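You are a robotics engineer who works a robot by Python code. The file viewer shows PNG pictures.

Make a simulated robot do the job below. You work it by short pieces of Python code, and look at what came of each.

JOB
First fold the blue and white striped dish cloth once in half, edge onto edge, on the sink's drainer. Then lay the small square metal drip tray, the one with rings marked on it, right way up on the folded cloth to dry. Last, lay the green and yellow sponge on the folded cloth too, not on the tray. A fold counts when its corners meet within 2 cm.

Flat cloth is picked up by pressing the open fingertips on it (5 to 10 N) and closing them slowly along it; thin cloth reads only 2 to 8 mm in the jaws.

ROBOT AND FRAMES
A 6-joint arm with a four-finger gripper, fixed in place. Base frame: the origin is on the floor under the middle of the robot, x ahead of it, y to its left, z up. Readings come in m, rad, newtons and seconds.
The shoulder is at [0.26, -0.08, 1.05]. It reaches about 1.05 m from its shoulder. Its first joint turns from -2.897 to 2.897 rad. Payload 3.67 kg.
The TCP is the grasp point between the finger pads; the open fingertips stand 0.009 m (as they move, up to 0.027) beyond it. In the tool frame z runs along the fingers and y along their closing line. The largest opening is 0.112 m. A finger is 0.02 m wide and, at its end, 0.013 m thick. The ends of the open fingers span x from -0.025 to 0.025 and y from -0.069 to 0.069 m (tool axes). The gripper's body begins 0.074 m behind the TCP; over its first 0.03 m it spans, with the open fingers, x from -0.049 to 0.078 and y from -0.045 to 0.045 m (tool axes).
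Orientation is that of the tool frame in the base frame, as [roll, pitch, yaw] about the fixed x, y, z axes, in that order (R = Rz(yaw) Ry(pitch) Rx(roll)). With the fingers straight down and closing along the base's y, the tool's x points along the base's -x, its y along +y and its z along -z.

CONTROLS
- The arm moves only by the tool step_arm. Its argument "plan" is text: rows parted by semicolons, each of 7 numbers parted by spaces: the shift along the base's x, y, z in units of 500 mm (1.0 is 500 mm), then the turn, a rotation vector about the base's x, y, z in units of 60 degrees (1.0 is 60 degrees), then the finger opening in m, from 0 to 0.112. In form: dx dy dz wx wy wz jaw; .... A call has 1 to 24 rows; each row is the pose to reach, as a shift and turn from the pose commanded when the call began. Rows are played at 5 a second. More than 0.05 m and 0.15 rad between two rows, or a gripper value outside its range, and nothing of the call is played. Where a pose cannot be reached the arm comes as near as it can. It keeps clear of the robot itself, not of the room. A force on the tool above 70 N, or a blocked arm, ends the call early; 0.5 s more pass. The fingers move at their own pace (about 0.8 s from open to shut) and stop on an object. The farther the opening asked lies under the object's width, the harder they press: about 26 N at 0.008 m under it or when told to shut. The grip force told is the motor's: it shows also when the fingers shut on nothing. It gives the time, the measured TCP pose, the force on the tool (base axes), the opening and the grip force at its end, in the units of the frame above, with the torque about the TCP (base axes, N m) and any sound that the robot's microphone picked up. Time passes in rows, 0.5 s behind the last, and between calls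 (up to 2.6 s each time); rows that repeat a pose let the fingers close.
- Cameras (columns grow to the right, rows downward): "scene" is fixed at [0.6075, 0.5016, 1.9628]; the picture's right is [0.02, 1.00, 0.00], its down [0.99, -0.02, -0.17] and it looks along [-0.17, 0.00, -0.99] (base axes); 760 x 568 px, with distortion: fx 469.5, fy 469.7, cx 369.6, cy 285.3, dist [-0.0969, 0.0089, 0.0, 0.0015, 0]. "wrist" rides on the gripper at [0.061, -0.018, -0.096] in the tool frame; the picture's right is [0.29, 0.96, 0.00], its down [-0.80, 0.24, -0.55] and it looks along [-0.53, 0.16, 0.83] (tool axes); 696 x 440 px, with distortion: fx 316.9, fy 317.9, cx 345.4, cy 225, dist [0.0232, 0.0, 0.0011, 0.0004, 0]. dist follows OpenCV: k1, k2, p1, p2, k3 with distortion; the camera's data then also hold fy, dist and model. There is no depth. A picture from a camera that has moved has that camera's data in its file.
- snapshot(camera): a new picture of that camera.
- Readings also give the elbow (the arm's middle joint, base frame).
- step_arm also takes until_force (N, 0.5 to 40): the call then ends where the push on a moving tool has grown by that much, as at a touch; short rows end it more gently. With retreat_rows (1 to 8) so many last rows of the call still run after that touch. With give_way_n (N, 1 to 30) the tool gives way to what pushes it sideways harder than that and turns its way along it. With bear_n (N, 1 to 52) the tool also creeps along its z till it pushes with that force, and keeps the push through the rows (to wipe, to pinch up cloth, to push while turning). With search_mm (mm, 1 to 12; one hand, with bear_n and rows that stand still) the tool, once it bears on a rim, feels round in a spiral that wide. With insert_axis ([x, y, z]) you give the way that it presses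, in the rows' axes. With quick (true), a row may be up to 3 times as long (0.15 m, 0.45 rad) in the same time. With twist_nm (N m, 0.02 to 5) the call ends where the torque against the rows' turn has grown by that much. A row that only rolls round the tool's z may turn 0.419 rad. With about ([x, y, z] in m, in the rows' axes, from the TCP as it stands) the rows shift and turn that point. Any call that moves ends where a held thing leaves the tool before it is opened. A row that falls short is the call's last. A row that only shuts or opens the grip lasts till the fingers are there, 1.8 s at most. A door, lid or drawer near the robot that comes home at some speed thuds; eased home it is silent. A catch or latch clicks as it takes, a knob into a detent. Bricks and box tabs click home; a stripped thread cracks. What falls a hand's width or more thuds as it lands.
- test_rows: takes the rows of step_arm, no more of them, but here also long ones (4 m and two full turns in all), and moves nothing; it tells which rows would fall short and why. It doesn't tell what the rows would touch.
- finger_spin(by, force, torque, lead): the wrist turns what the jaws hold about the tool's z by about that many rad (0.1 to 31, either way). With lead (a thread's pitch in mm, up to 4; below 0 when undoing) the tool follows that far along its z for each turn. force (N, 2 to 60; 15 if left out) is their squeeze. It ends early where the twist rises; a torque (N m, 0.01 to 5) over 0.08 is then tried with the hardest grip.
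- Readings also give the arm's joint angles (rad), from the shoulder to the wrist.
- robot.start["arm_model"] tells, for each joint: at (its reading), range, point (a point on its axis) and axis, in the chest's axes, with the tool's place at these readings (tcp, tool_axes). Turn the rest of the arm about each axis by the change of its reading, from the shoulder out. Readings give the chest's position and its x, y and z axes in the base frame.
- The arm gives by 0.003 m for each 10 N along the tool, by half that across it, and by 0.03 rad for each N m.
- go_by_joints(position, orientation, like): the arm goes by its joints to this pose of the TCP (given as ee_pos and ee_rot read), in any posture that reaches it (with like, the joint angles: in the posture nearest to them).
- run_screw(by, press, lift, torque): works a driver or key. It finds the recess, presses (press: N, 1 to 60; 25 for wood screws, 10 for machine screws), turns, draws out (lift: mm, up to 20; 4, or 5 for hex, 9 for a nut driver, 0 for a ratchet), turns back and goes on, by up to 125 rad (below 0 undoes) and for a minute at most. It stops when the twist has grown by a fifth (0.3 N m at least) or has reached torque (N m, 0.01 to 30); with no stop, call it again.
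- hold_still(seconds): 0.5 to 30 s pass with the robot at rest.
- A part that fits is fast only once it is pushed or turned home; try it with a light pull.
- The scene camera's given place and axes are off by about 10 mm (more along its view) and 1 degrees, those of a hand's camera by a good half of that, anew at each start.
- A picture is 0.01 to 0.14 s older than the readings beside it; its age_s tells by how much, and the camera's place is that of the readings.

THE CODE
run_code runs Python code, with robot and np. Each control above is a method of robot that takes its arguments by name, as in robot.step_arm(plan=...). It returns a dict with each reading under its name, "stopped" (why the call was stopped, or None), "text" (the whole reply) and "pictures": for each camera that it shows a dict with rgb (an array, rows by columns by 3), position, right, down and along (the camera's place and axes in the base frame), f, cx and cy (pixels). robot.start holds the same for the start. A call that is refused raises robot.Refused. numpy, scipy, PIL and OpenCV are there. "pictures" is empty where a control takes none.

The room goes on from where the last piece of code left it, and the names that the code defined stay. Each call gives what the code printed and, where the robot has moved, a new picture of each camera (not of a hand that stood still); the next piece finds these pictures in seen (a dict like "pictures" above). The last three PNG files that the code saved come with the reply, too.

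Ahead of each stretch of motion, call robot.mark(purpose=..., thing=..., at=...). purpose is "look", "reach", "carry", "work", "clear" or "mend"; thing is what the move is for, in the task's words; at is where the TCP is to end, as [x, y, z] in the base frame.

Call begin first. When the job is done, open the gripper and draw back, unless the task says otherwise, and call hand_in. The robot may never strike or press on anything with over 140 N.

Request:
begin()

```text
The code runs in /workdir/runs/start0.
time_s: 0.0
ee_pos: [0.0725, 0.453, 1.1878]
ee_rot: [3.141, -0.002, 3.141]
contact_force: [0.2, 1.0, 0.9]
ft_torque: [0.0, 0.01, -0.02]
finger_gap: 0.1118
gripper_force: 0.0
joint angles: [-2.033, 0.347, 0.0, 1.354, 0.0, 1.44, 2.033]
elbow: [0.1793, 0.0838, 1.4361]
chest position: [0.2604, 0.0018, 1.0489]
chest axes: [[1.0, 0.0, -0.0008], [0.0, 1.0, -0.0009], [0.0008, 0.0009, 1.0]]
at 0 s; pictures: scene, wrist
```

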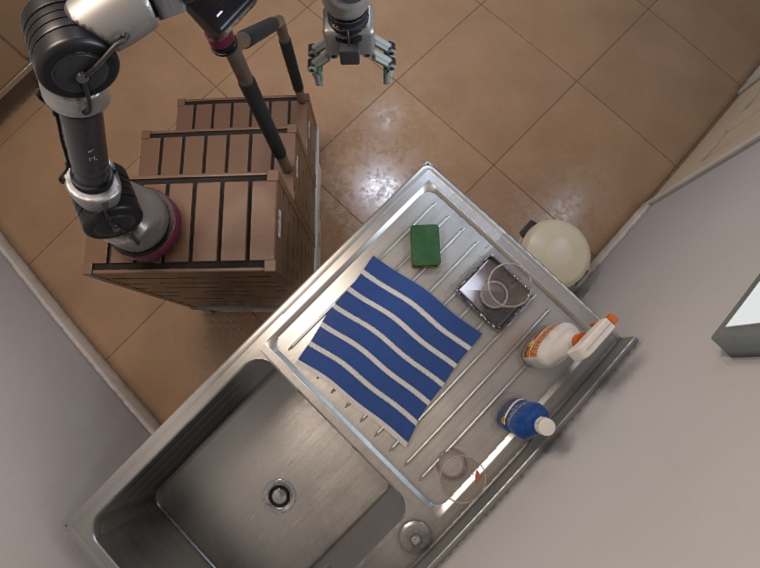

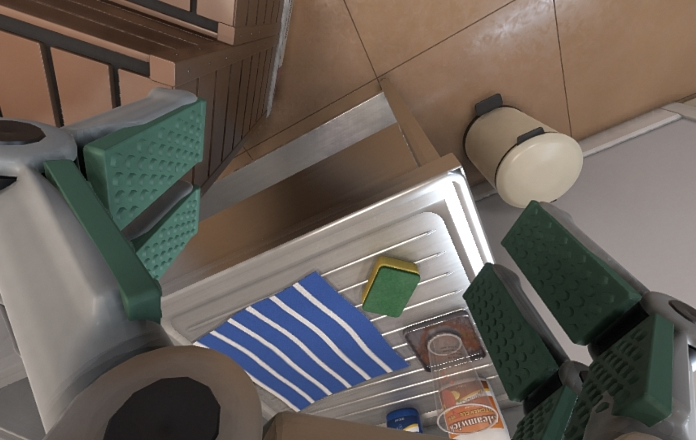

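```python
import cv2, json
from PIL import Image
print(robot.start.keys())
for k,v in robot.start.items():
    if k!='pictures': print(k, v)
for c,p in robot.start['pictures'].items():
    print(c, {k:v for k,v in p.items() if k!='rgb'})
def crop(p, box, s, name):
    im=Image.fromarray(p['rgb']).crop(box)
    im=im.resize((im.width*s, im.height*s), Image.BICUBIC)
    im.save(name)
S0=robot.start['pictures']['scene']; W0=robot.start['pictures']['wrist']
crop(S0,(280,190,640,510),3,'s0.png')
crop(W0,(180,200,540,440),3,'w0.png')
crop(S0,(440,230,560,350),8,'s0b.png')
print([m for m in dir(robot) if not m.startswith('_')])
```

```text
dict_keys(['stopped', 'text', 'time_s', 'ee_pos', 'ee_rot', 'contact_force', 'ft_torque', 'finger_gap', 'gripper_force', 'joint angles', 'elbow', 'chest position', 'chest axes', 'pictures', 'arm_model'])
stopped None
text time_s: 0.0
ee_pos: [0.0725, 0.453, 1.1878]
ee_rot: [3.141, -0.002, 3.141]
contact_force: [0.2, 1.0, 0.9]
ft_torque: [0.0, 0.01, -0.02]
finger_gap: 0.1118
gripper_force: 0.0
joint angles: [-2.033, 0.347, 0.0, 1.354, 0.0, 1.44, 2.033]
elbow: [0.1793, 0.0838, 1.4361]
chest position: [0.2604, 0.0018, 1.0489]
chest axes: [[1.0, 0.0, -0.0008], [0.0, 1.0, -0.0009], [0.0008, 0.0009, 1.0]]
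time_s 0.0
ee_pos [0.0725, 0.453, 1.1878]
ee_rot [3.141, -0.002, 3.141]
contact_force [0.2, 1.0, 0.9]
ft_torque [0.0, 0.01, -0.02]
finger_gap 0.1118
gripper_force 0.0
joint angles [-2.033, 0.347, 0.0, 1.354, 0.0, 1.44, 2.033]
elbow [0.1793, 0.0838, 1.4361]
chest position [0.2604, 0.0018, 1.0489]
chest axes [[1.0, 0.0, -0.0008], [0.0, 1.0, -0.0009], [0.0008, 0.0009, 1.0]]
arm_model {'at': [-2.03244, 0.34715, 0.0, 1.35403, 0.00035, 1.43902, 2.03261], 'range': [[-2.86234, 2.86234], [-1.46608, 2.05949], [0.0, 0.0], [0.03491, 2.56563], [-2.86234, 2.86234], [-2.00713, 2.00713], [-3.00197, 3.00197]], 'point': [[-0.0007, -0.0808, -0.1491], [-0.0008, -0.081, 0.0009], [-0.0202, -0.0423, 0.1205], [-0.0822, 0.0815, 0.3861], [-0.1377, 0.193, 0.4102], [-0.1888, 0.4507, 0.3771], [-0.1888, 0.4508, 0.3071]], 'axis': [[0.0008, 0.0009, -1.0], [-0.8953, -0.4455, -0.0011], [0.0, 0.0, 0.0], [-0.8953, -0.4455, -0.0011], [-0.4416, 0.8878, -0.1296], [-0.8953, -0.4454, -0.0008], [-0.0001, 0.0019, -1.0]], 'slides': [False, False, False, False, False, False, False], 'tcp': [-0.1888, 0.4512, 0.1406], 'tool_axes': [[-1.0, 0.0002, 0.0001], [0.0002, 1.0, 0.0019], [-0.0001, 0.0019, -1.0]]}
scene {'position': array([0.6075, 0.5016, 1.9628]), 'right': array([0.0176, 0.9998, 0.    ]), 'down': array([ 0.9853, -0.0174, -0.1698]), 'along': array([-0.1698,  0.003 , -0.9855]), 'f': 469.5, 'cx': 369.6, 'cy': 285.3, 'fy': 469.7, 'dist': array([-0.0969,  0.0089,  0.    ,  0.0015,  0.    ]), 'model': 'radial', 'age_s': 0.079}
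wrist {'position': array([0.012 , 0.4349, 1.2848]), 'right': array([-2.879e-01,  9.577e-01,  7.000e-04]), 'down': array([0.7986, 0.2396, 0.5522]), 'along': array([ 0.5286,  0.1595, -0.8337]), 'f': 316.9, 'cx': 345.4, 'cy': 225.0, 'fy': 317.9, 'dist': array([0.0232, 0.    , 0.0011, 0.0004, 0.    ]), 'model': 'radial', 'age_s': 0.109}
['Refused', 'start']
at 0 s; pictures: s0.png, w0.png, s0b.png
```

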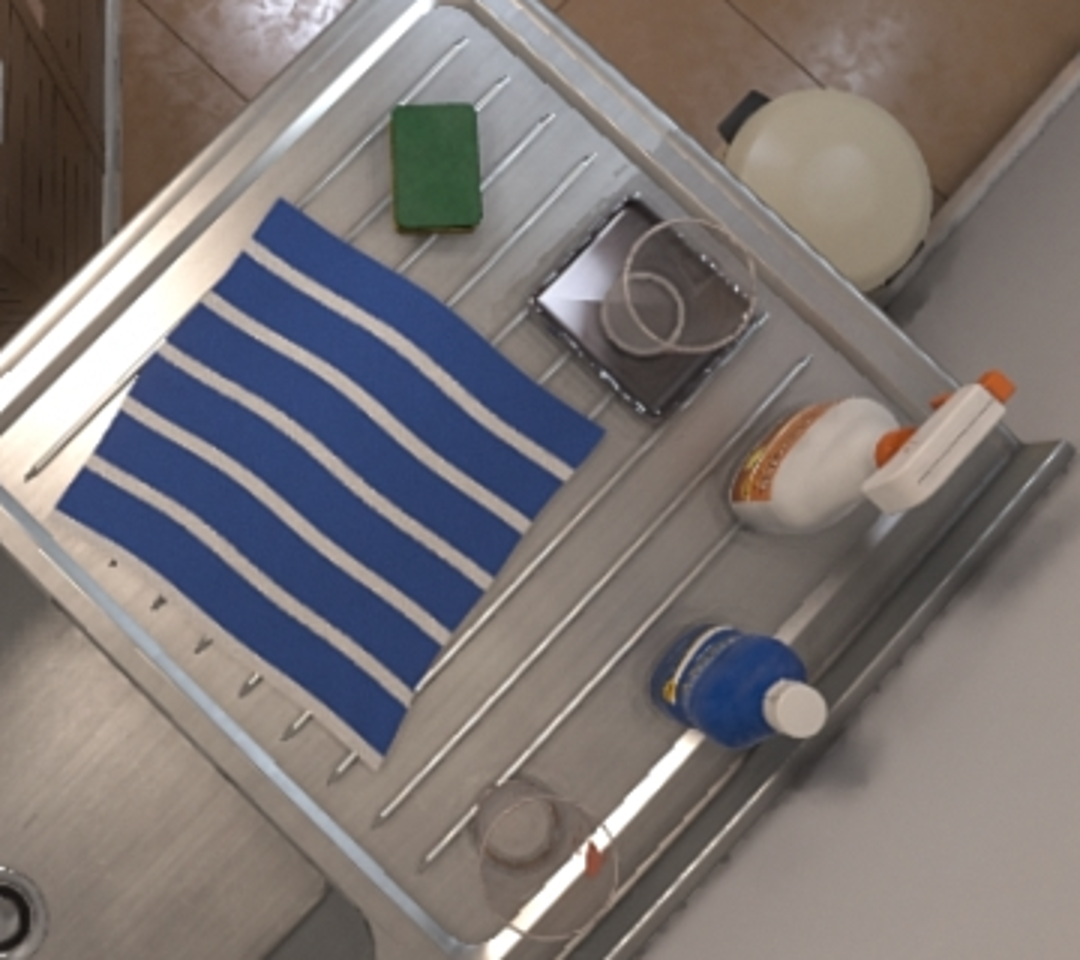

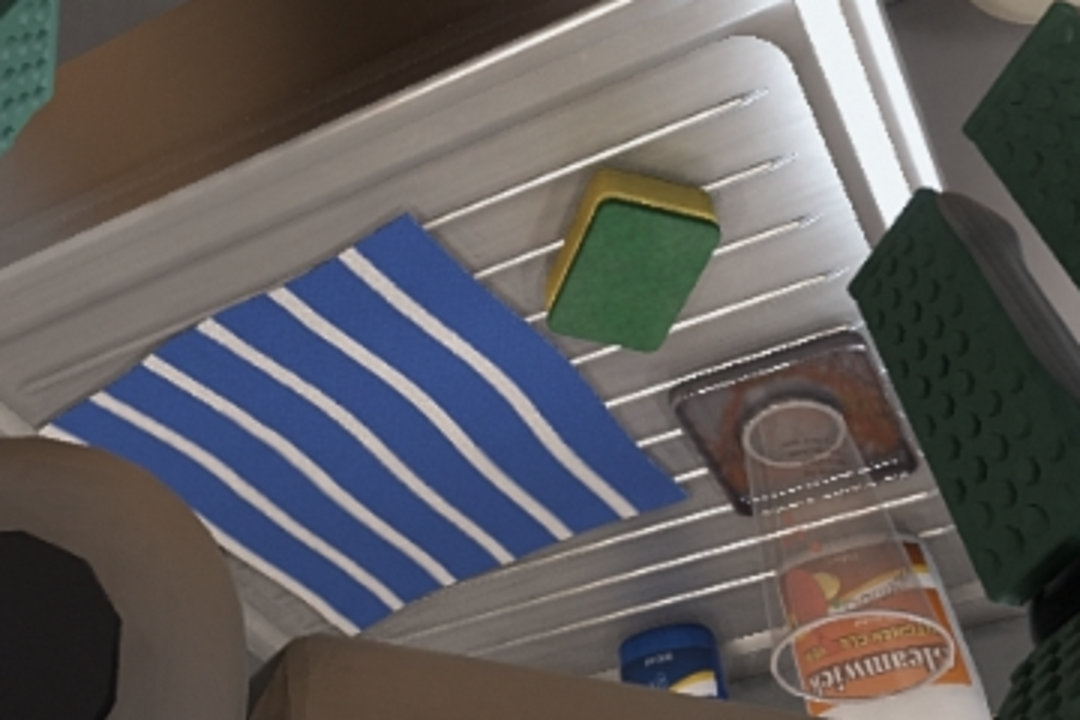

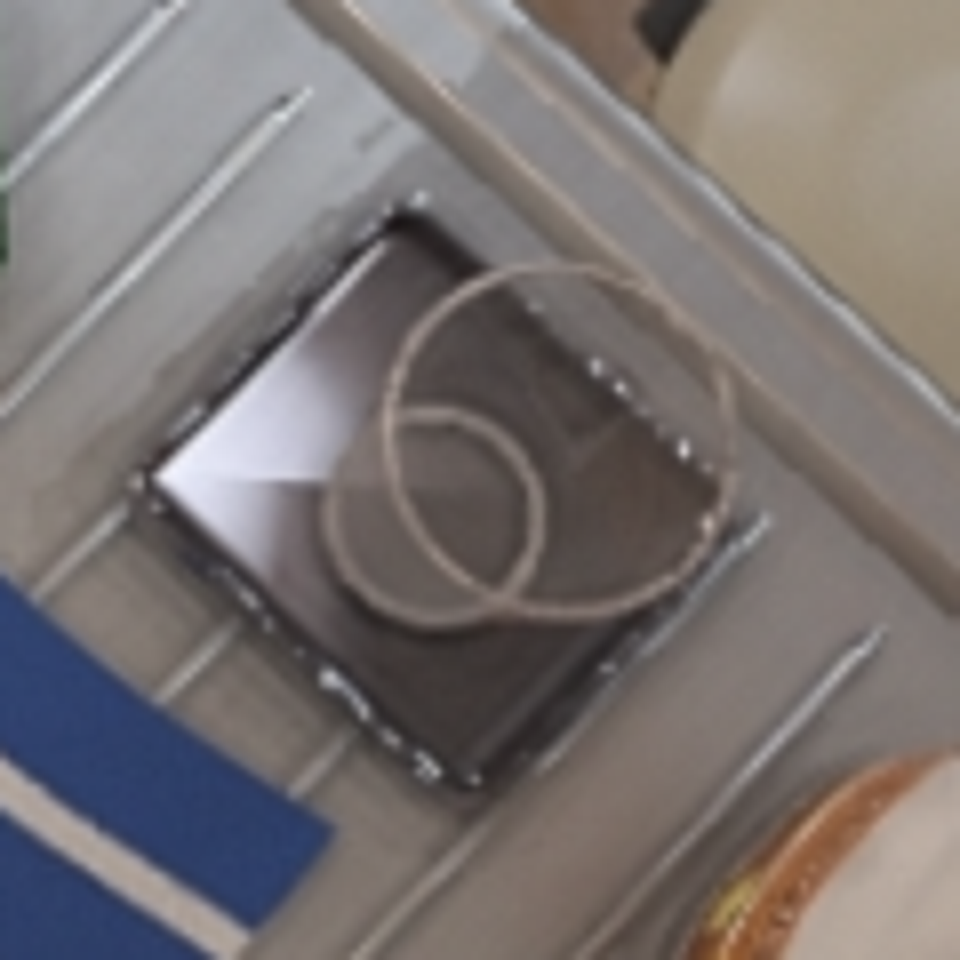

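```python
def K(p): return np.array([[p['f'],0,p['cx']],[0,p.get('fy',p['f']),p['cy']],[0,0,1.]])
def Rc(p):
    R=np.array([p['right'],p['down'],p['along']]).T
    u,_,vt=np.linalg.svd(R); return u@vt
def ray(p,uv):
    n=cv2.undistortPointsIter(np.array([[uv]],float),K(p),np.array(p['dist'],float),None,None,(cv2.TERM_CRITERIA_COUNT|cv2.TERM_CRITERIA_EPS,50,1e-9))[0,0]
    d=Rc(p)@np.array([n[0],n[1],1.]); return np.array(p['position']), d/np.linalg.norm(d)
def onz(p,uv,z):
    o,d=ray(p,uv); return o+d*(z-o[2])/d[2]
def proj(p,X):
    X=np.atleast_2d(np.array(X,float)); Xc=(X-p['position'])@Rc(p)
    return cv2.projectPoints(Xc,np.zeros(3),np.zeros(3),K(p),np.array(p['dist'],float))[0][:,0]
def tri(*obs):
    A=np.zeros((3,3));b=np.zeros(3);rs=[]
    for p,uv in obs:
        o,d=ray(p,uv);M=np.eye(3)-np.outer(d,d);A+=M;b+=M@o;rs.append((o,M))
    X=np.linalg.solve(A,b)
    return X,[float(np.linalg.norm(M@(X-o))) for o,M in rs]
np.set_printoptions(precision=4,suppress=True)
s=lambda x,y:(280+(x+.5)/3-.5,190+(y+.5)/3-.5)
w=lambda x,y:(180+(x+.5)/3-.5,200+(y+.5)/3-.5)
sb=lambda x,y:(440+(x+.5)/8-.5,230+(y+.5)/8-.5)
pairs={'small ring':(sb(435,515),w(793,432)),'big ring':(sb(562,440),w(863,658)),
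'clothA':(s(281,198),w(408,212)),'clothB':(s(606,432),w(688,494)),
'str1a':(s(248,246),w(346,253)),'str1b':(s(568,476),w(630,516)),
'str2a':(s(207,297),w(277,290)),'str3a':(s(161,347),w(203,323)),'str4a':(s(125,402),w(148,359)),'str5a':(s(89,461),w(94,395)),
'str5b':(s(409,702),w(398,606)),
'spongeTL':(s(393,106),w(603,196)),'spongeTR':(s(475,104),w(722,223)),'spongeBR':(s(483,226),w(657,354)),'spongeBL':(s(398,230),w(546,328)),
'trayL':(sb(135,485),w(668,388)),'trayT':(sb(410,195),w(858,324)),'trayB':(sb(470,795),w(742,517)),'trayR':(sb(750,510),w(922,472)),
'rib1':(s(465,39),w(768,92)),'rib2':(s(508,77),w(797,156)),'rib3':(s(552,115),w(822,217)),
}
for k,(a,b) in pairs.items(): print(k,*tri((S0,a),(W0,b)))
crop(W0,(390,290,530,440),7,'w0b.png')
crop(S0,(400,380,580,530),6,'s0c.png')
```

```text
small ring [0.4558 0.7776 0.905 ] [0.012385275606951176, 0.012385275606950803]
big ring [0.4568 0.7769 1.038 ] [0.010547278373417979, 0.010547278373418054]
clothA [0.3554 0.5016 0.8962] [0.013266475061873994, 0.013266475061873976]
clothB [0.5446 0.7449 0.8989] [0.012924805873936497, 0.012924805873936428]
str1a [0.3927 0.4754 0.8982] [0.013187458472941704, 0.013187458472941735]
str1b [0.5765 0.714  0.9013] [0.012552618823732386, 0.012552618823732452]
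str2a [0.4314 0.4435 0.8989] [0.013065992536631193, 0.013065992536631207]
str3a [0.4689 0.4075 0.9002] [0.01368019115992527, 0.01368019115992528]
str4a [0.5098 0.38   0.8996] [0.01364968966043347, 0.013649689660433431]
str5a [0.5534 0.3519 0.8986] [0.014277602621721024, 0.014277602621721007]
str5b [0.7376 0.5883 0.8997] [0.013400157685471712, 0.013400157685471746]
spongeTL [0.2932 0.5888 0.9227] [0.013401699935435798, 0.013401699935435519]
spongeTR [0.2933 0.6532 0.9214] [0.01272417011044725, 0.01272417011044711]
spongeBR [0.3896 0.6545 0.927 ] [0.012032886714924522, 0.012032886714924633]
spongeBL [0.3901 0.5899 0.9247] [0.0125387269158037, 0.012538726915803464]
trayL [0.4444 0.6903 0.9006] [0.014256269574323842, 0.01425626957432369]
trayT [0.3614 0.7771 0.8975] [0.01387413425902522, 0.013874134259024963]
trayB [0.5367 0.7787 0.9143] [0.013794088676132337, 0.01379408867613194]
trayR [0.4581 0.867  0.9135] [0.012190301479156219, 0.012190301479156163]
rib1 [0.2295 0.6543 0.8909] [0.010891311923055516, 0.010891311923055804]
rib2 [0.2621 0.687  0.8911] [0.011184150726991209, 0.011184150726991101]
rib3 [0.2952 0.7191 0.8931] [0.012169951928332487, 0.012169951928332952]
at 0 s; pictures: w0b.png, s0c.png
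```

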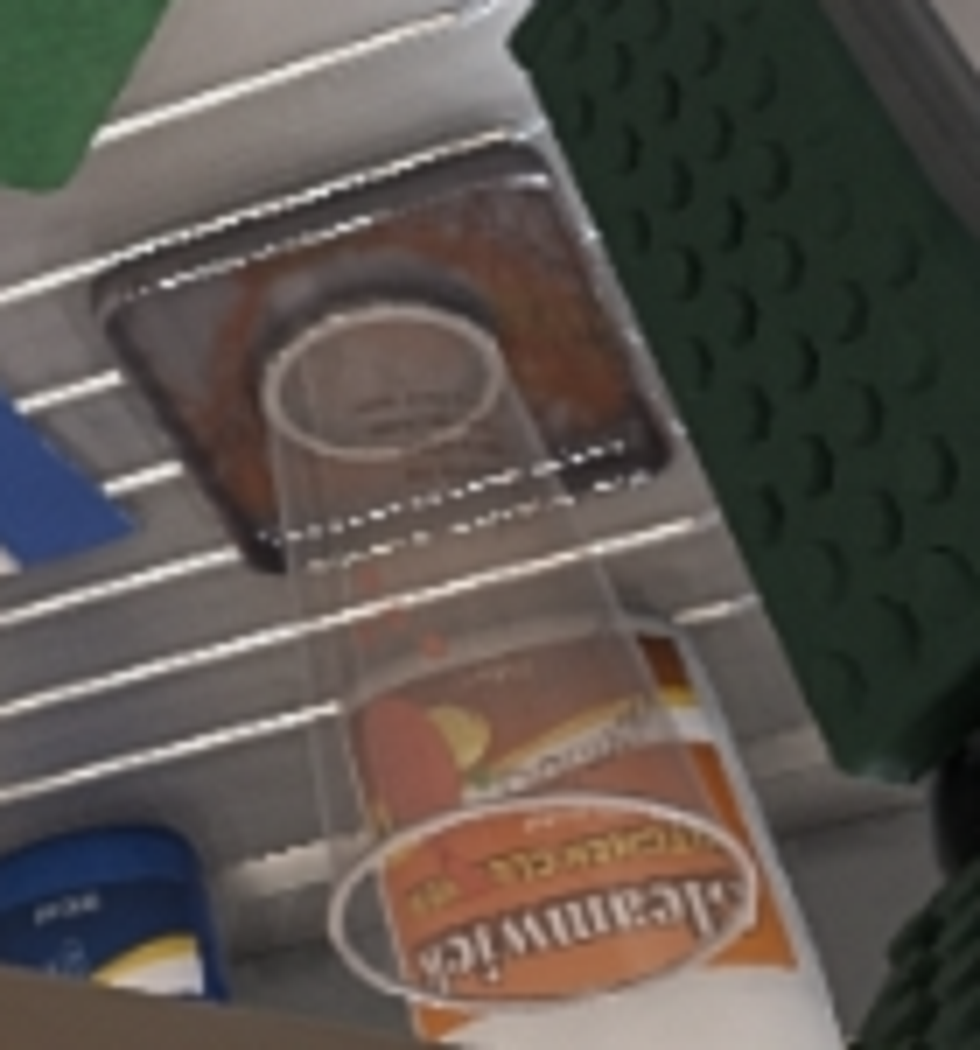

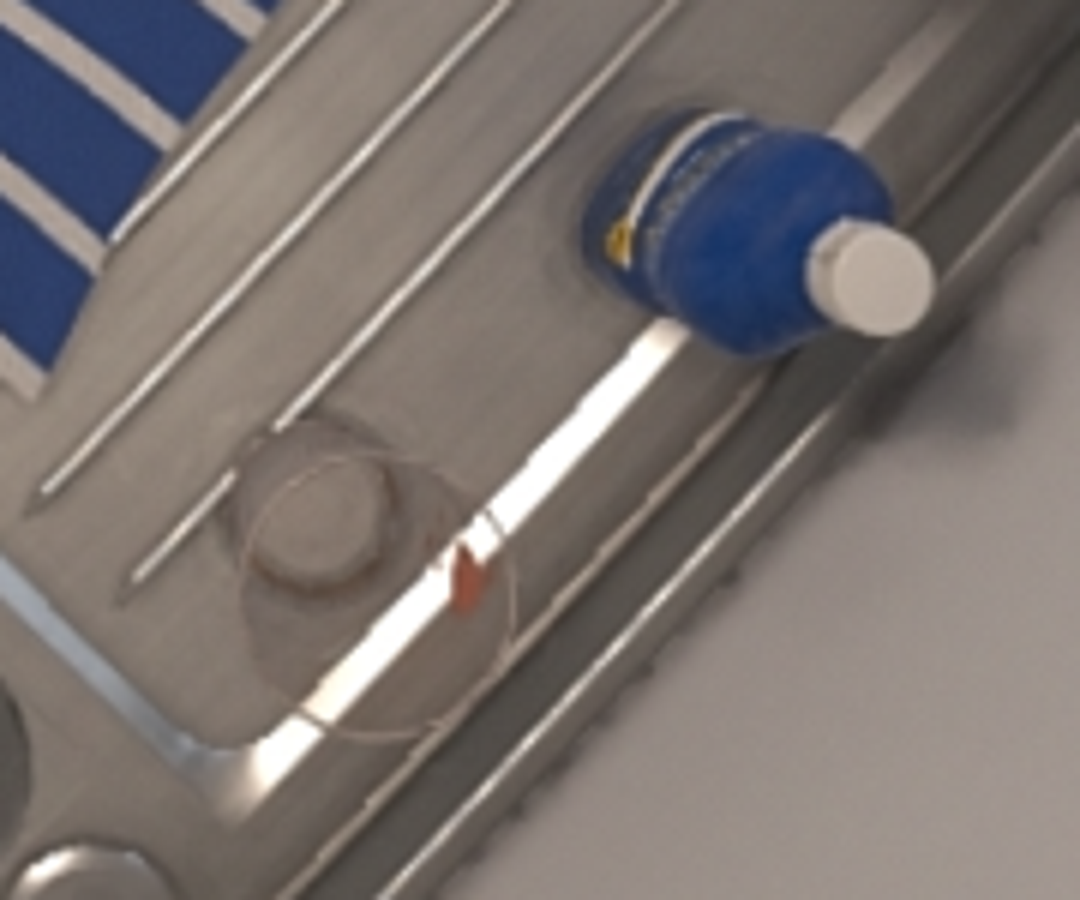

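```python
from PIL import ImageDraw
def ortho(p,z,xr=(0.2,0.9),yr=(0.25,1.0),res=0.0007,name=None,grid=0.05):
    xs=np.arange(xr[0],xr[1],res); ys=np.arange(yr[0],yr[1],res)
    XX,YY=np.meshgrid(xs,ys,indexing='ij')
    P=np.stack([XX.ravel(),YY.ravel(),np.full(XX.size,z)],1)
    Xc=(P-p['position'])@Rc(p)
    x=Xc[:,0]/Xc[:,2]; y=Xc[:,1]/Xc[:,2]; r2=x*x+y*y
    k1,k2,p1,p2,k3=p['dist']
    f=1+k1*r2+k2*r2*r2
    u=(x*f+2*p1*x*y+p2*(r2+2*x*x))*p['f']+p['cx']; v=(y*f+p1*(r2+2*y*y)+2*p2*x*y)*p.get('fy',p['f'])+p['cy']
    u[(Xc[:,2]<0.01)|(r2>4)]=-10
    im=cv2.remap(np.ascontiguousarray(p['rgb']),u.reshape(XX.shape).astype(np.float32),v.reshape(XX.shape).astype(np.float32),cv2.INTER_CUBIC)
    I=Image.fromarray(im)
    if grid:
        d=ImageDraw.Draw(I,'RGBA')
        for gx in np.arange(np.ceil(xr[0]/grid-1e-9)*grid,xr[1],grid):
            r=(gx-xr[0])/res; d.line([(0,r),(I.width,r)],fill=(255,255,0,70)); d.text((2,r),'%.2f'%gx,fill=(255,0,0,255))
        for gy in np.arange(np.ceil(yr[0]/grid-1e-9)*grid,yr[1],grid):
            c=(gy-yr[0])/res; d.line([(c,0),(c,I.height)],fill=(255,255,0,70)); d.text((c+2,12),'%.2f'%gy,fill=(255,0,0,255))
    if name: I.save(name)
    return im
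ortho(S0,0.898,name='o_s.png'); ortho(W0,0.898,name='o_w.png')
C0={k:onz(S0,s(*v),0.898) for k,v in dict(A=(281,198),B=(606,432),C=(378,770),D=(51,521)).items()}
print(C0)
for a,b in ['AB','BC','CD','DA','AC','BD']: print(a,b,np.linalg.norm(C0[a]-C0[b]), np.degrees(np.arctan2(*(C0[b]-C0[a])[[1,0]])))
```

```text
{'A': array([0.3543, 0.5148, 0.898 ]), 'B': array([0.5401, 0.7576, 0.898 ]), 'C': array([0.7843, 0.5776, 0.898 ]), 'D': array([0.5992, 0.3376, 0.898 ])}
A B 0.30579896823054936 52.57402108588039
B C 0.3034265247316844 -36.3946784276906
C D 0.3031151520636463 -127.65535576775954
D A 0.30227371499168326 144.11856187267387
A C 0.43465015692378767 8.30881088670747
B D 0.4241455076983565 -81.99494948327502
at 0 s; pictures: o_s.png, o_w.png
```

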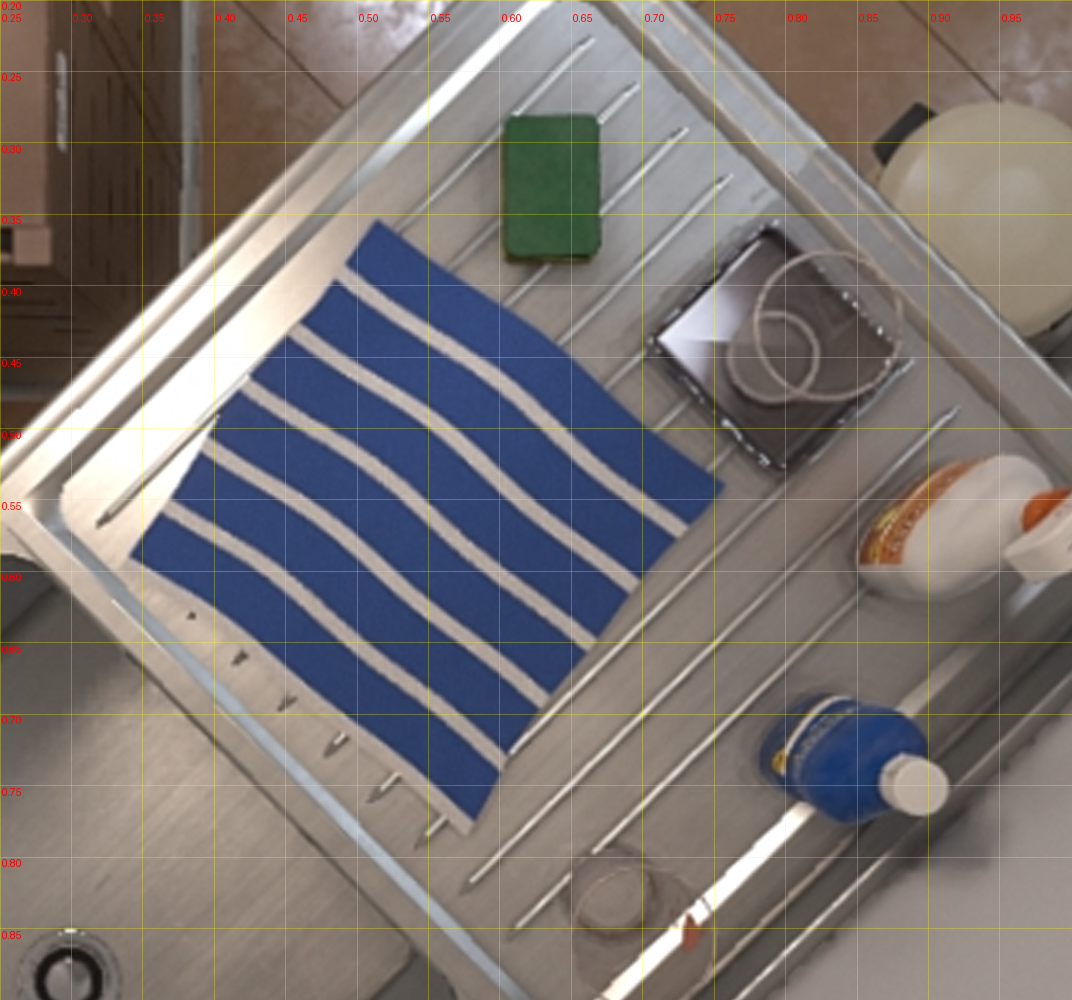

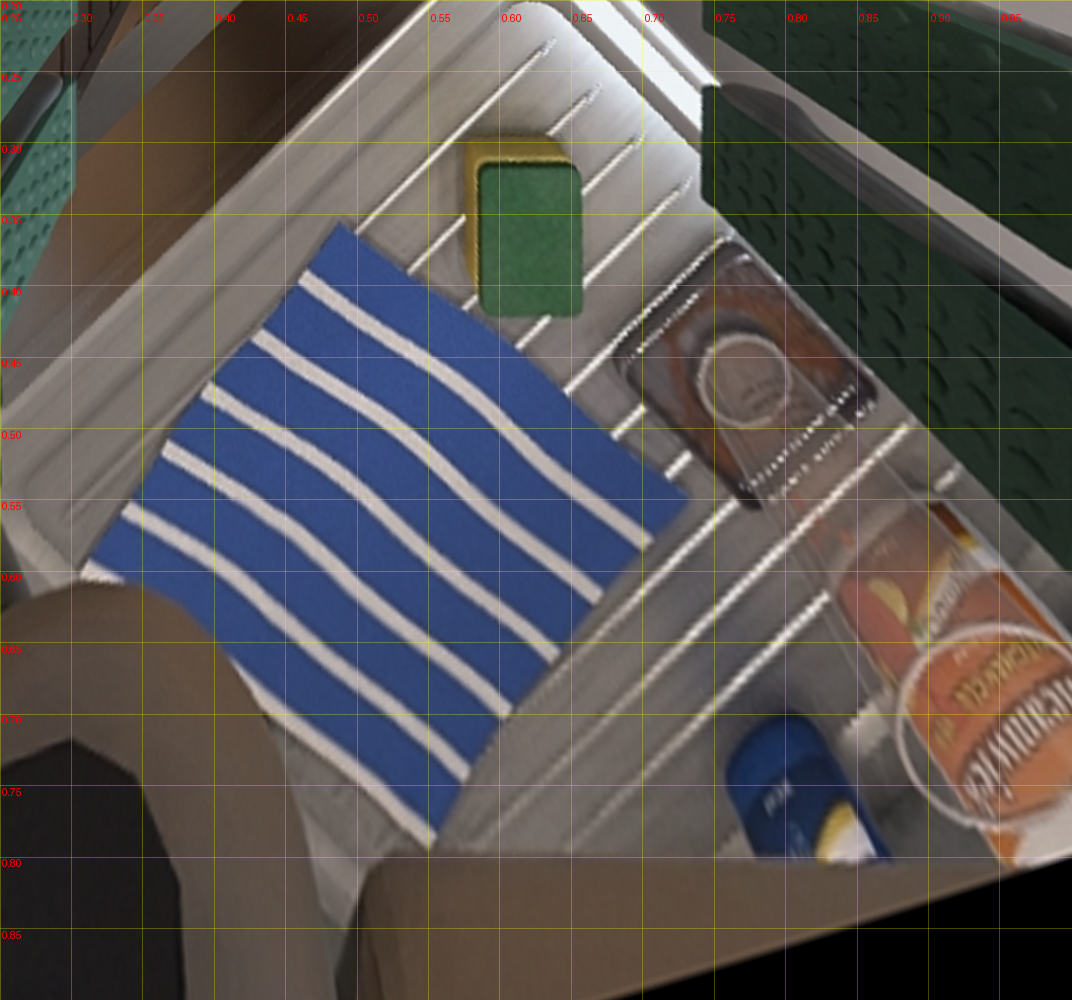

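```python
from scipy.spatial.transform import Rotation as Rot, Slerp
from scipy.optimize import least_squares
def Rof(r): return Rot.from_euler('xyz',r['ee_rot']).as_matrix()
def Rtool(xaz, tilt=0., tiltaz=0.):
    """fingers down, tool x at azimuth xaz (deg); then fingers leaned by tilt toward azimuth tiltaz"""
    a=np.radians(xaz); x=np.array([np.cos(a),np.sin(a),0]); z=np.array([0,0,-1.]); R=np.array([x,np.cross(z,x),z]).T
    b=np.radians(tiltaz); ax=np.cross(z,[np.cos(b),np.sin(b),0])
    return Rot.from_rotvec(ax*np.radians(tilt)).as_matrix()@R
AM=robot.start['arm_model']; CH=np.array(robot.start['chest position']); CA=np.array(robot.start['chest axes']).T
def fk(q):
    R=np.eye(3); t=np.zeros(3); pts=[]
    for i in range(7):
        p=np.array(AM['point'][i]); pts.append(CH+CA@(R@p+t))
        ax=np.array(AM['axis'][i])
        if np.linalg.norm(ax)<.5: continue
        Ri=Rot.from_rotvec(ax/np.linalg.norm(ax)*(q[i]-AM['at'][i])).as_matrix()
        t=R@(p-Ri@p)+t; R=R@Ri
    return CH+CA@(R@np.array(AM['tcp'])+t), CA@R@np.array(AM['tool_axes']).T, pts
def ik(p,R,q0):
    idx=[0,1,3,4,5,6]; rg=np.array(AM['range'])[idx]
    def f(x):
        q=np.zeros(7); q[idx]=x; P,Q,_=fk(q)
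        return np.r_[P-p,0.3*Rot.from_matrix(Q@R.T).as_rotvec()]
    r=least_squares(f,np.clip(np.array(q0)[idx],rg[:,0]+1e-3,rg[:,1]-1e-3),bounds=(rg[:,0],rg[:,1]))
    q=np.zeros(7); q[idx]=r.x; return q,np.linalg.norm(r.fun)
q0=robot.start['joint angles']
print(fk(q0)[:2])
for nm,p,R in [('hover',[0.47,0.61,1.07],Rtool(234)),('pinch',[0.47,0.61,0.925],Rtool(234)),('top',[0.57,0.54,1.07],Rtool(234,20,144)),('end',[0.69,0.45,0.94],Rtool(234,40,144)),
  ('glass45',[0.456,0.785,1.0],Rtool(257,45,77)),('glass35',[0.456,0.785,1.03],Rtool(257,35,77)),('tray',[0.403,0.734,0.925],Rtool(315,12,45)),('tray',[0.403,0.734,0.925],Rtool(135,12,45))]:
    print(nm,*ik(np.array(p),R,q0))

class St: pass
st=St(); st.p=np.array(robot.start['ee_pos']); st.R=Rof(robot.start); st.j=0.112; st.last=robot.start
LOG=[]
def rows_txt(poses):
    out=[]
    for p,R,j in poses:
        d=(np.array(p)-st.p)/0.5; wv=Rot.from_matrix(R@st.R.T).as_rotvec()/np.radians(60)
        out.append(' '.join('%.5f'%v for v in [*d,*wv])+' %.4f'%j)
    return '; '.join(out)
def path(keys,vmax=0.04,wmax=0.12,nmin=2,n=None,smooth=True,ease=0.6):
    """keys: list of (p,R,jaw) after the present pose; one flowing path with eased ends"""
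    from scipy.interpolate import PchipInterpolator as PC
    ks=[(st.p,st.R,st.j)]+[(np.array(p,float),R,j) for p,R,j in keys]
    L=[0]
    for a,b in zip(ks,ks[1:]):
        L.append(L[-1]+max(np.linalg.norm(a[0]-b[0])/vmax,Rot.from_matrix(b[1]@a[1].T).magnitude()/wmax,1e-3))
    L=np.array(L); P=np.array([k[0] for k in ks]); RV=np.array([Rot.from_matrix(k[1]@st.R.T).as_rotvec() for k in ks]); J=np.array([k[2] for k in ks])
    if n is None: n=max(nmin,int(np.ceil(L[-1]*(1+ease*0.5))))
    t=np.arange(1,n+1)/n; t=(1-ease)*t+ease*(3*t*t-2*t**3); ss=t*L[-1]
    if smooth and len(ks)>2: Pp=PC(L,P)(ss); Rp=PC(L,RV)(ss)
    else: Pp=np.array([np.interp(ss,L,P[:,i]) for i in range(3)]).T; Rp=np.array([np.interp(ss,L,RV[:,i]) for i in range(3)]).T
    return [(Pp[i],Rot.from_rotvec(Rp[i]).as_matrix()@st.R,float(np.interp(ss[i],L,J))) for i in range(n)]
def show(r):
    print('t',r['time_s'],'pos',r['ee_pos'],'rot',r['ee_rot'],'F',r['contact_force'],'T',r['ft_torque'],'gap',r['finger_gap'],'grip',r['gripper_force'],'stopped',r['stopped'])
    extra=[l for l in r['text'].split('\n') if not l.startswith(('time_s','ee_pos','ee_rot','contact_force','ft_torque','finger_gap','gripper_force','chest','elbow'))]
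    print('   ',' | '.join(extra))
def play(poses,**kw):
    r=robot.step_arm(plan=rows_txt(poses),**kw)
    if r['stopped'] or 'bear_n' in kw or 'give_way_n' in kw:
        st.p=np.array(r['ee_pos']); st.R=Rof(r) if r['stopped'] and 'until_force' not in kw else poses[-1][1]
    else: st.p=np.array(poses[-1][0]); st.R=poses[-1][1]
    st.j=poses[-1][2]; st.last=r; LOG.append(r); show(r); return r
def test(poses):
    r=robot.test_rows(plan=rows_txt(poses)); print(r['text'])
ps=path([([0.455,0.595,1.08],Rtool(234),0.07)])
print(len(ps)); test(ps)
```

```text
(array([0.0716, 0.4528, 1.1894]), array([[-1.    , -0.    , -0.0002],
       [-0.    ,  1.    ,  0.0004],
       [ 0.0002,  0.0004, -1.    ]]))
hover [-1.3701  0.827   0.      0.8525 -0.      1.462   0.4277] 1.1379612223281884e-10
pinch [-1.3701  0.9053  0.      1.0909 -0.      1.1454  0.4277] 7.281290048651516e-09
top [-1.0836  0.7152  0.      1.0357  0.3541  1.3533  0.0705] 9.414821341838652e-10
end [-0.7461  0.9206  0.      1.0596  0.6973  1.3797 -0.4118] 1.1383503586521743e-10
glass45 [-1.4418  0.8903  0.      1.1412 -0.2125  0.334   0.2705] 1.4942362931669526e-12
glass35 [-1.4394  0.9605  0.      0.827  -0.0807  0.7469  0.1376] 1.3264077154711313e-09
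tray [-1.5188  1.1593  0.      0.614  -0.149   1.2152 -0.7961] 1.6516645299351983e-12
tray [-1.519   1.1587  0.      0.6155 -0.1491  1.2144  2.3458] 1.172159689220739e-11
14
every row is in reach
at 0 s; pictures: scene, wrist
```

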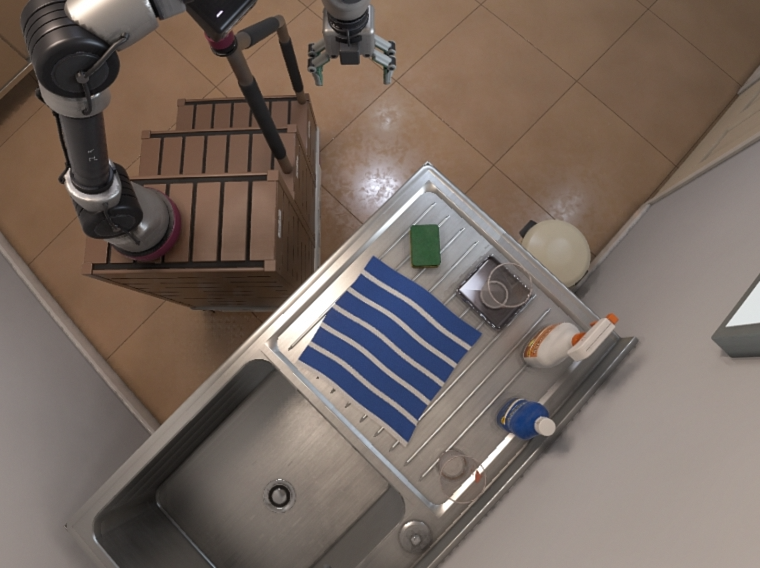

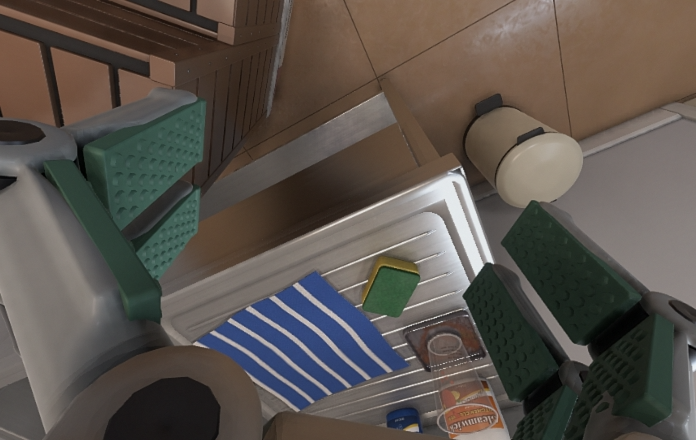

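```python
robot.mark(purpose='reach',thing='blue and white striped dish cloth',at=[0.47,0.61,0.925])
r=play(ps)
```

```text
t 4.6 pos [0.4544, 0.5944, 1.0821] rot [3.136, 0.003, -2.197] F [-0.4, 1.0, -0.3] T [0.0, -0.02, -0.01] gap 0.0703 grip 0.0 stopped None
    joint angles: [-1.389, 0.745, 0.0, 0.969, 0.002, 1.422, 0.445] | joints allow a turn about the tool's z of: [2.443, -3.316]
at 5 s; pictures: scene, wrist
```

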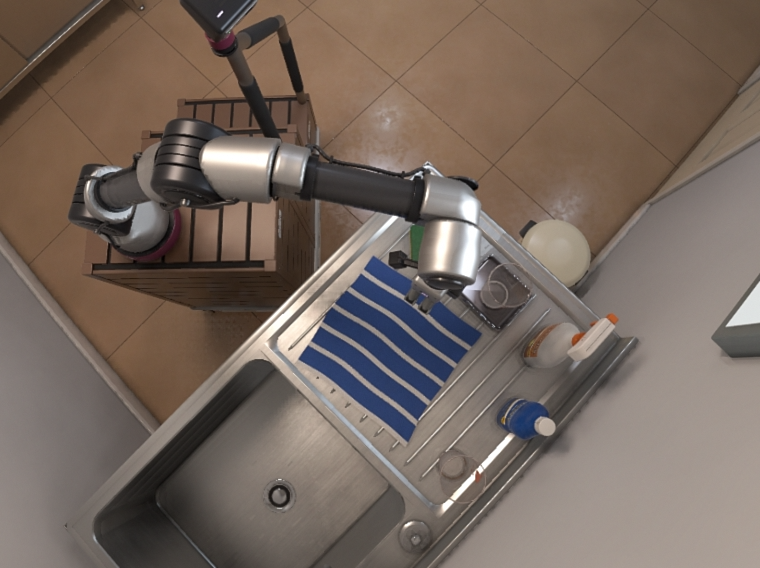

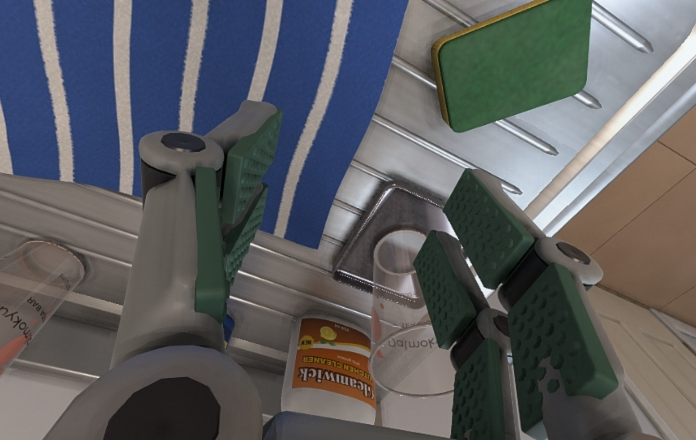

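```python
S1=seen['scene']; W1=seen['wrist']; R1=r
crop(W1,(0,0,348,300),3,'a.png'); crop(W1,(300,0,696,300),3,'b.png'); crop(W1,(310,160,490,410),5,'c.png')
```

```text
at 5 s; pictures: a.png, b.png, c.png
```

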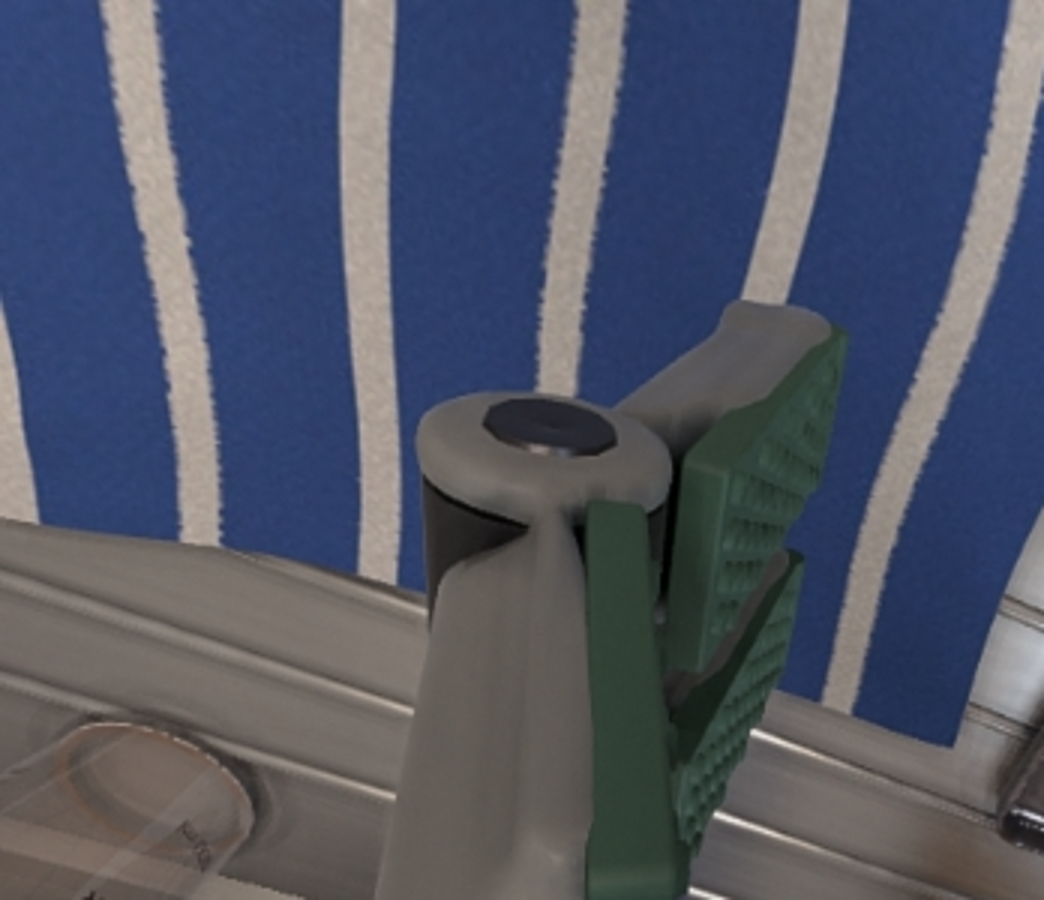

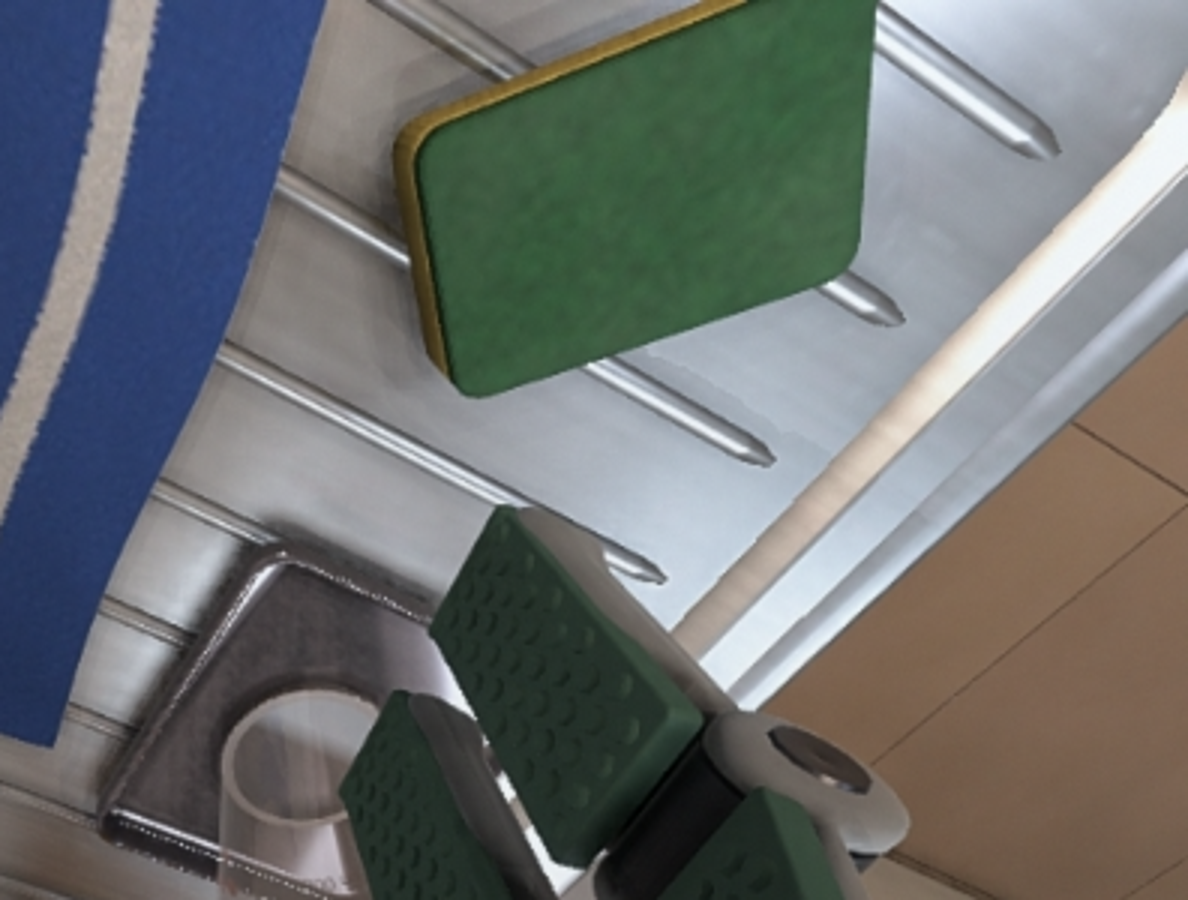

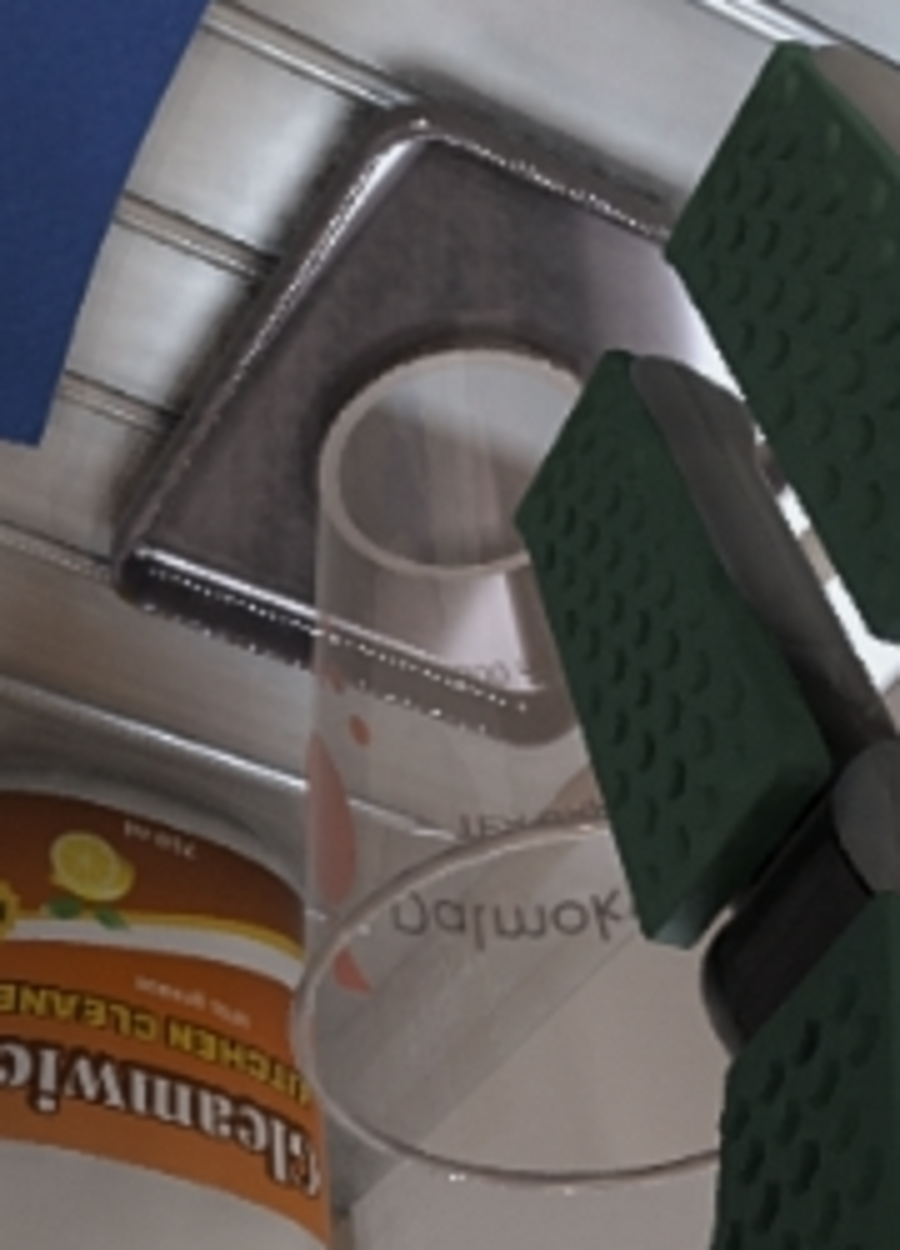

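```python
def cr(ox,oy,k): return lambda x,y:(ox+(x+.5)/k-.5,oy+(y+.5)/k-.5)
a1=cr(0,0,3); b1=cr(300,0,3)
VIEWS={'S':(S0,None),'W0':(W0,1),'W1':(W1,1)}
OBS={
'A':{'S':s(281,198),'W0':w(408,212)},
'B':{'S':s(606,432),'W0':w(688,494),'W1':a1(955,747)},
's1a':{'S':s(248,246),'W0':w(346,253)},'s2a':{'S':s(207,297),'W0':w(277,290)},'s3a':{'S':s(161,347),'W0':w(203,323)},'s4a':{'S':s(125,402),'W0':w(148,359)},'s5a':{'S':s(89,461),'W0':w(94,395)},
's1b':{'S':s(568,476),'W0':w(630,516),'W1':a1(837,710)},'s2b':{'S':s(526,528),'W0':w(566,539)},'s3b':{'S':s(487,584),'W0':w(508,562)},
's4b':{'S':s(446,640),'W0':w(450,584),'W1':a1(378,582)},'s5b':{'S':s(409,702),'W0':w(398,606),'W1':a1(201,545)},
'r1':{'S':s(467,37),'W0':w(770,91),'W1':b1(1058,155)},'r2':{'S':s(510,76),'W0':w(799,155),'W1':b1(905,320)},'r3':{'S':s(554,114),'W0':w(824,216),'W1':b1(776,461)},'r4':{'S':s(596,154),'W1':b1(668,580)},
'cupb':{'S':sb(435,515),'W0':cr(390,290,7)(383,381),'W1':cr(310,160,5)(468,465)},
'cupt':{'S':sb(562,440),'W0':cr(390,290,7)(544,902),'W1':cr(310,160,5)(565,1000)},
}
def fixcam(p,x):
    q=dict(p); R=Rc(p); q['position']=np.array(p['position'])+R@x[:3]; Rn=R@Rot.from_rotvec(x[3:6]).as_matrix()
    q['right'],q['down'],q['along']=Rn.T; return q
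def BA(OBS,VIEWS,extra=None):
    names=list(OBS); X0=[tri(*[(VIEWS[v][0],uv) for v,uv in OBS[n].items()])[0] for n in names]
    wv=[v for v in VIEWS if VIEWS[v][1]]; nw=len(wv)
    def cams(x):
        c={}
        for v,(p,k) in VIEWS.items():
            c[v]=fixcam(fixcam(p,x[6:12]),x[12+6*wv.index(v):18+6*wv.index(v)]) if k else fixcam(p,x[:6])
        return c
    def f(x):
        c=cams(x); X=x[12+6*nw:].reshape(-1,3); res=[x[:3]/[.008,.008,.014],x[3:6]/np.radians(.8),x[6:9]/.005,x[9:12]/np.radians(.5),x[12:12+6*nw]/np.tile([.0005]*3+[.002]*3,nw)]
        for v in VIEWS:
            ii=[i for i,n in enumerate(names) if v in OBS[n]]
            if ii: res.append(((proj(c[v],X[ii])-np.array([OBS[names[i]][v] for i in ii]))/np.array([[2. if names[i].startswith('cup') else .6] for i in ii])).ravel())
        if extra: res.append(extra(dict(zip(names,X)),c))
        return np.concatenate(res)
    r=least_squares(f,np.r_[np.zeros(12+6*nw),np.ravel(X0)],loss='soft_l1',x_scale=0.01)
    x=r.x; print('cost',r.cost,'scene',x[:3],np.degrees(x[3:6]),'wrist',x[6:9],np.degrees(x[9:12]))
    return x[:6],x[6:12],dict(zip(names,x[12+6*nw:].reshape(-1,3))),cams(x)
xs_,xw_,PT,CAM=BA(OBS,VIEWS)
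for n,X in PT.items(): print(n,X,{v:np.round(proj(CAM[v],X)[0]-uv,1).tolist() for v,uv in OBS[n].items()})
FS=lambda p:fixcam(p,xs_); FW=lambda p:fixcam(p,xw_)
zc=np.mean([PT[k][2] for k in PT if k[0] in 'ABs']); print(zc)
ortho(FS(S0),zc,name='o_s.png'); ortho(FW(W1),zc,name='o_w.png');
```

```text
cost 6.273137232251893 scene [-0.0028 -0.001   0.0056] [ 0.245  -1.4827  0.1634] wrist [-0.0042 -0.0002 -0.0008] [0.5408 0.1466 0.0369]
A [0.3483 0.4839 0.8984] {'S': [-0.1, 0.0], 'W0': [0.0, 0.0]}
B [0.5331 0.7243 0.8991] {'S': [-0.1, -0.2], 'W0': [0.5, 0.1], 'W1': [-0.2, -0.1]}
s1a [0.3858 0.4582 0.8993] {'S': [0.1, -0.0], 'W0': [-0.0, -0.0]}
s2a [0.4248 0.4267 0.899 ] {'S': [0.2, -0.0], 'W0': [-0.1, -0.0]}
s3a [0.4627 0.3908 0.8994] {'S': [-0.1, 0.0], 'W0': [0.0, 0.0]}
s4a [0.5039 0.3633 0.898 ] {'S': [0.0, 0.0], 'W0': [-0.0, -0.0]}
s5a [0.5479 0.3352 0.8965] {'S': [-0.3, -0.0], 'W0': [0.2, 0.0]}
s1b [0.5657 0.6941 0.9005] {'S': [0.0, 0.0], 'W0': [0.0, 0.0], 'W1': [0.0, -0.0]}
s2b [0.6033 0.661  0.9007] {'S': [-0.0, 0.0], 'W0': [0.0, 0.0]}
s3b [0.6436 0.631  0.8995] {'S': [0.1, -0.0], 'W0': [-0.1, -0.0]}
s4b [0.6835 0.5994 0.8987] {'S': [0.0, -0.0], 'W0': [0.1, -0.0], 'W1': [-0.1, -0.0]}
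s5b [0.7281 0.5711 0.8961] {'S': [0.0, 0.1], 'W0': [0.1, 0.2], 'W1': [0.0, -0.1]}
r1 [0.2217 0.6344 0.8988] {'S': [0.6, 0.3], 'W0': [-0.1, -0.0], 'W1': [0.0, -0.1]}
r2 [0.2534 0.6654 0.8985] {'S': [0.0, -0.2], 'W0': [-0.3, -0.1], 'W1': [0.0, 0.2]}
r3 [0.286  0.6968 0.899 ] {'S': [-0.5, 0.2], 'W0': [0.0, -0.1], 'W1': [0.0, 0.2]}
r4 [0.3175 0.7292 0.8974] {'S': [-0.1, -0.2], 'W1': [-0.1, 0.0]}
cupb [0.4454 0.7552 0.9069] {'S': [-0.1, 0.2], 'W0': [-0.1, -0.2], 'W1': [0.1, 0.2]}
cupt [0.451  0.7577 1.0318] {'S': [-0.1, 2.6], 'W0': [-1.3, -1.4], 'W1': [0.8, 0.9]}
0.8987715942680276
at 5 s; pictures: o_s.png, o_w.png
```

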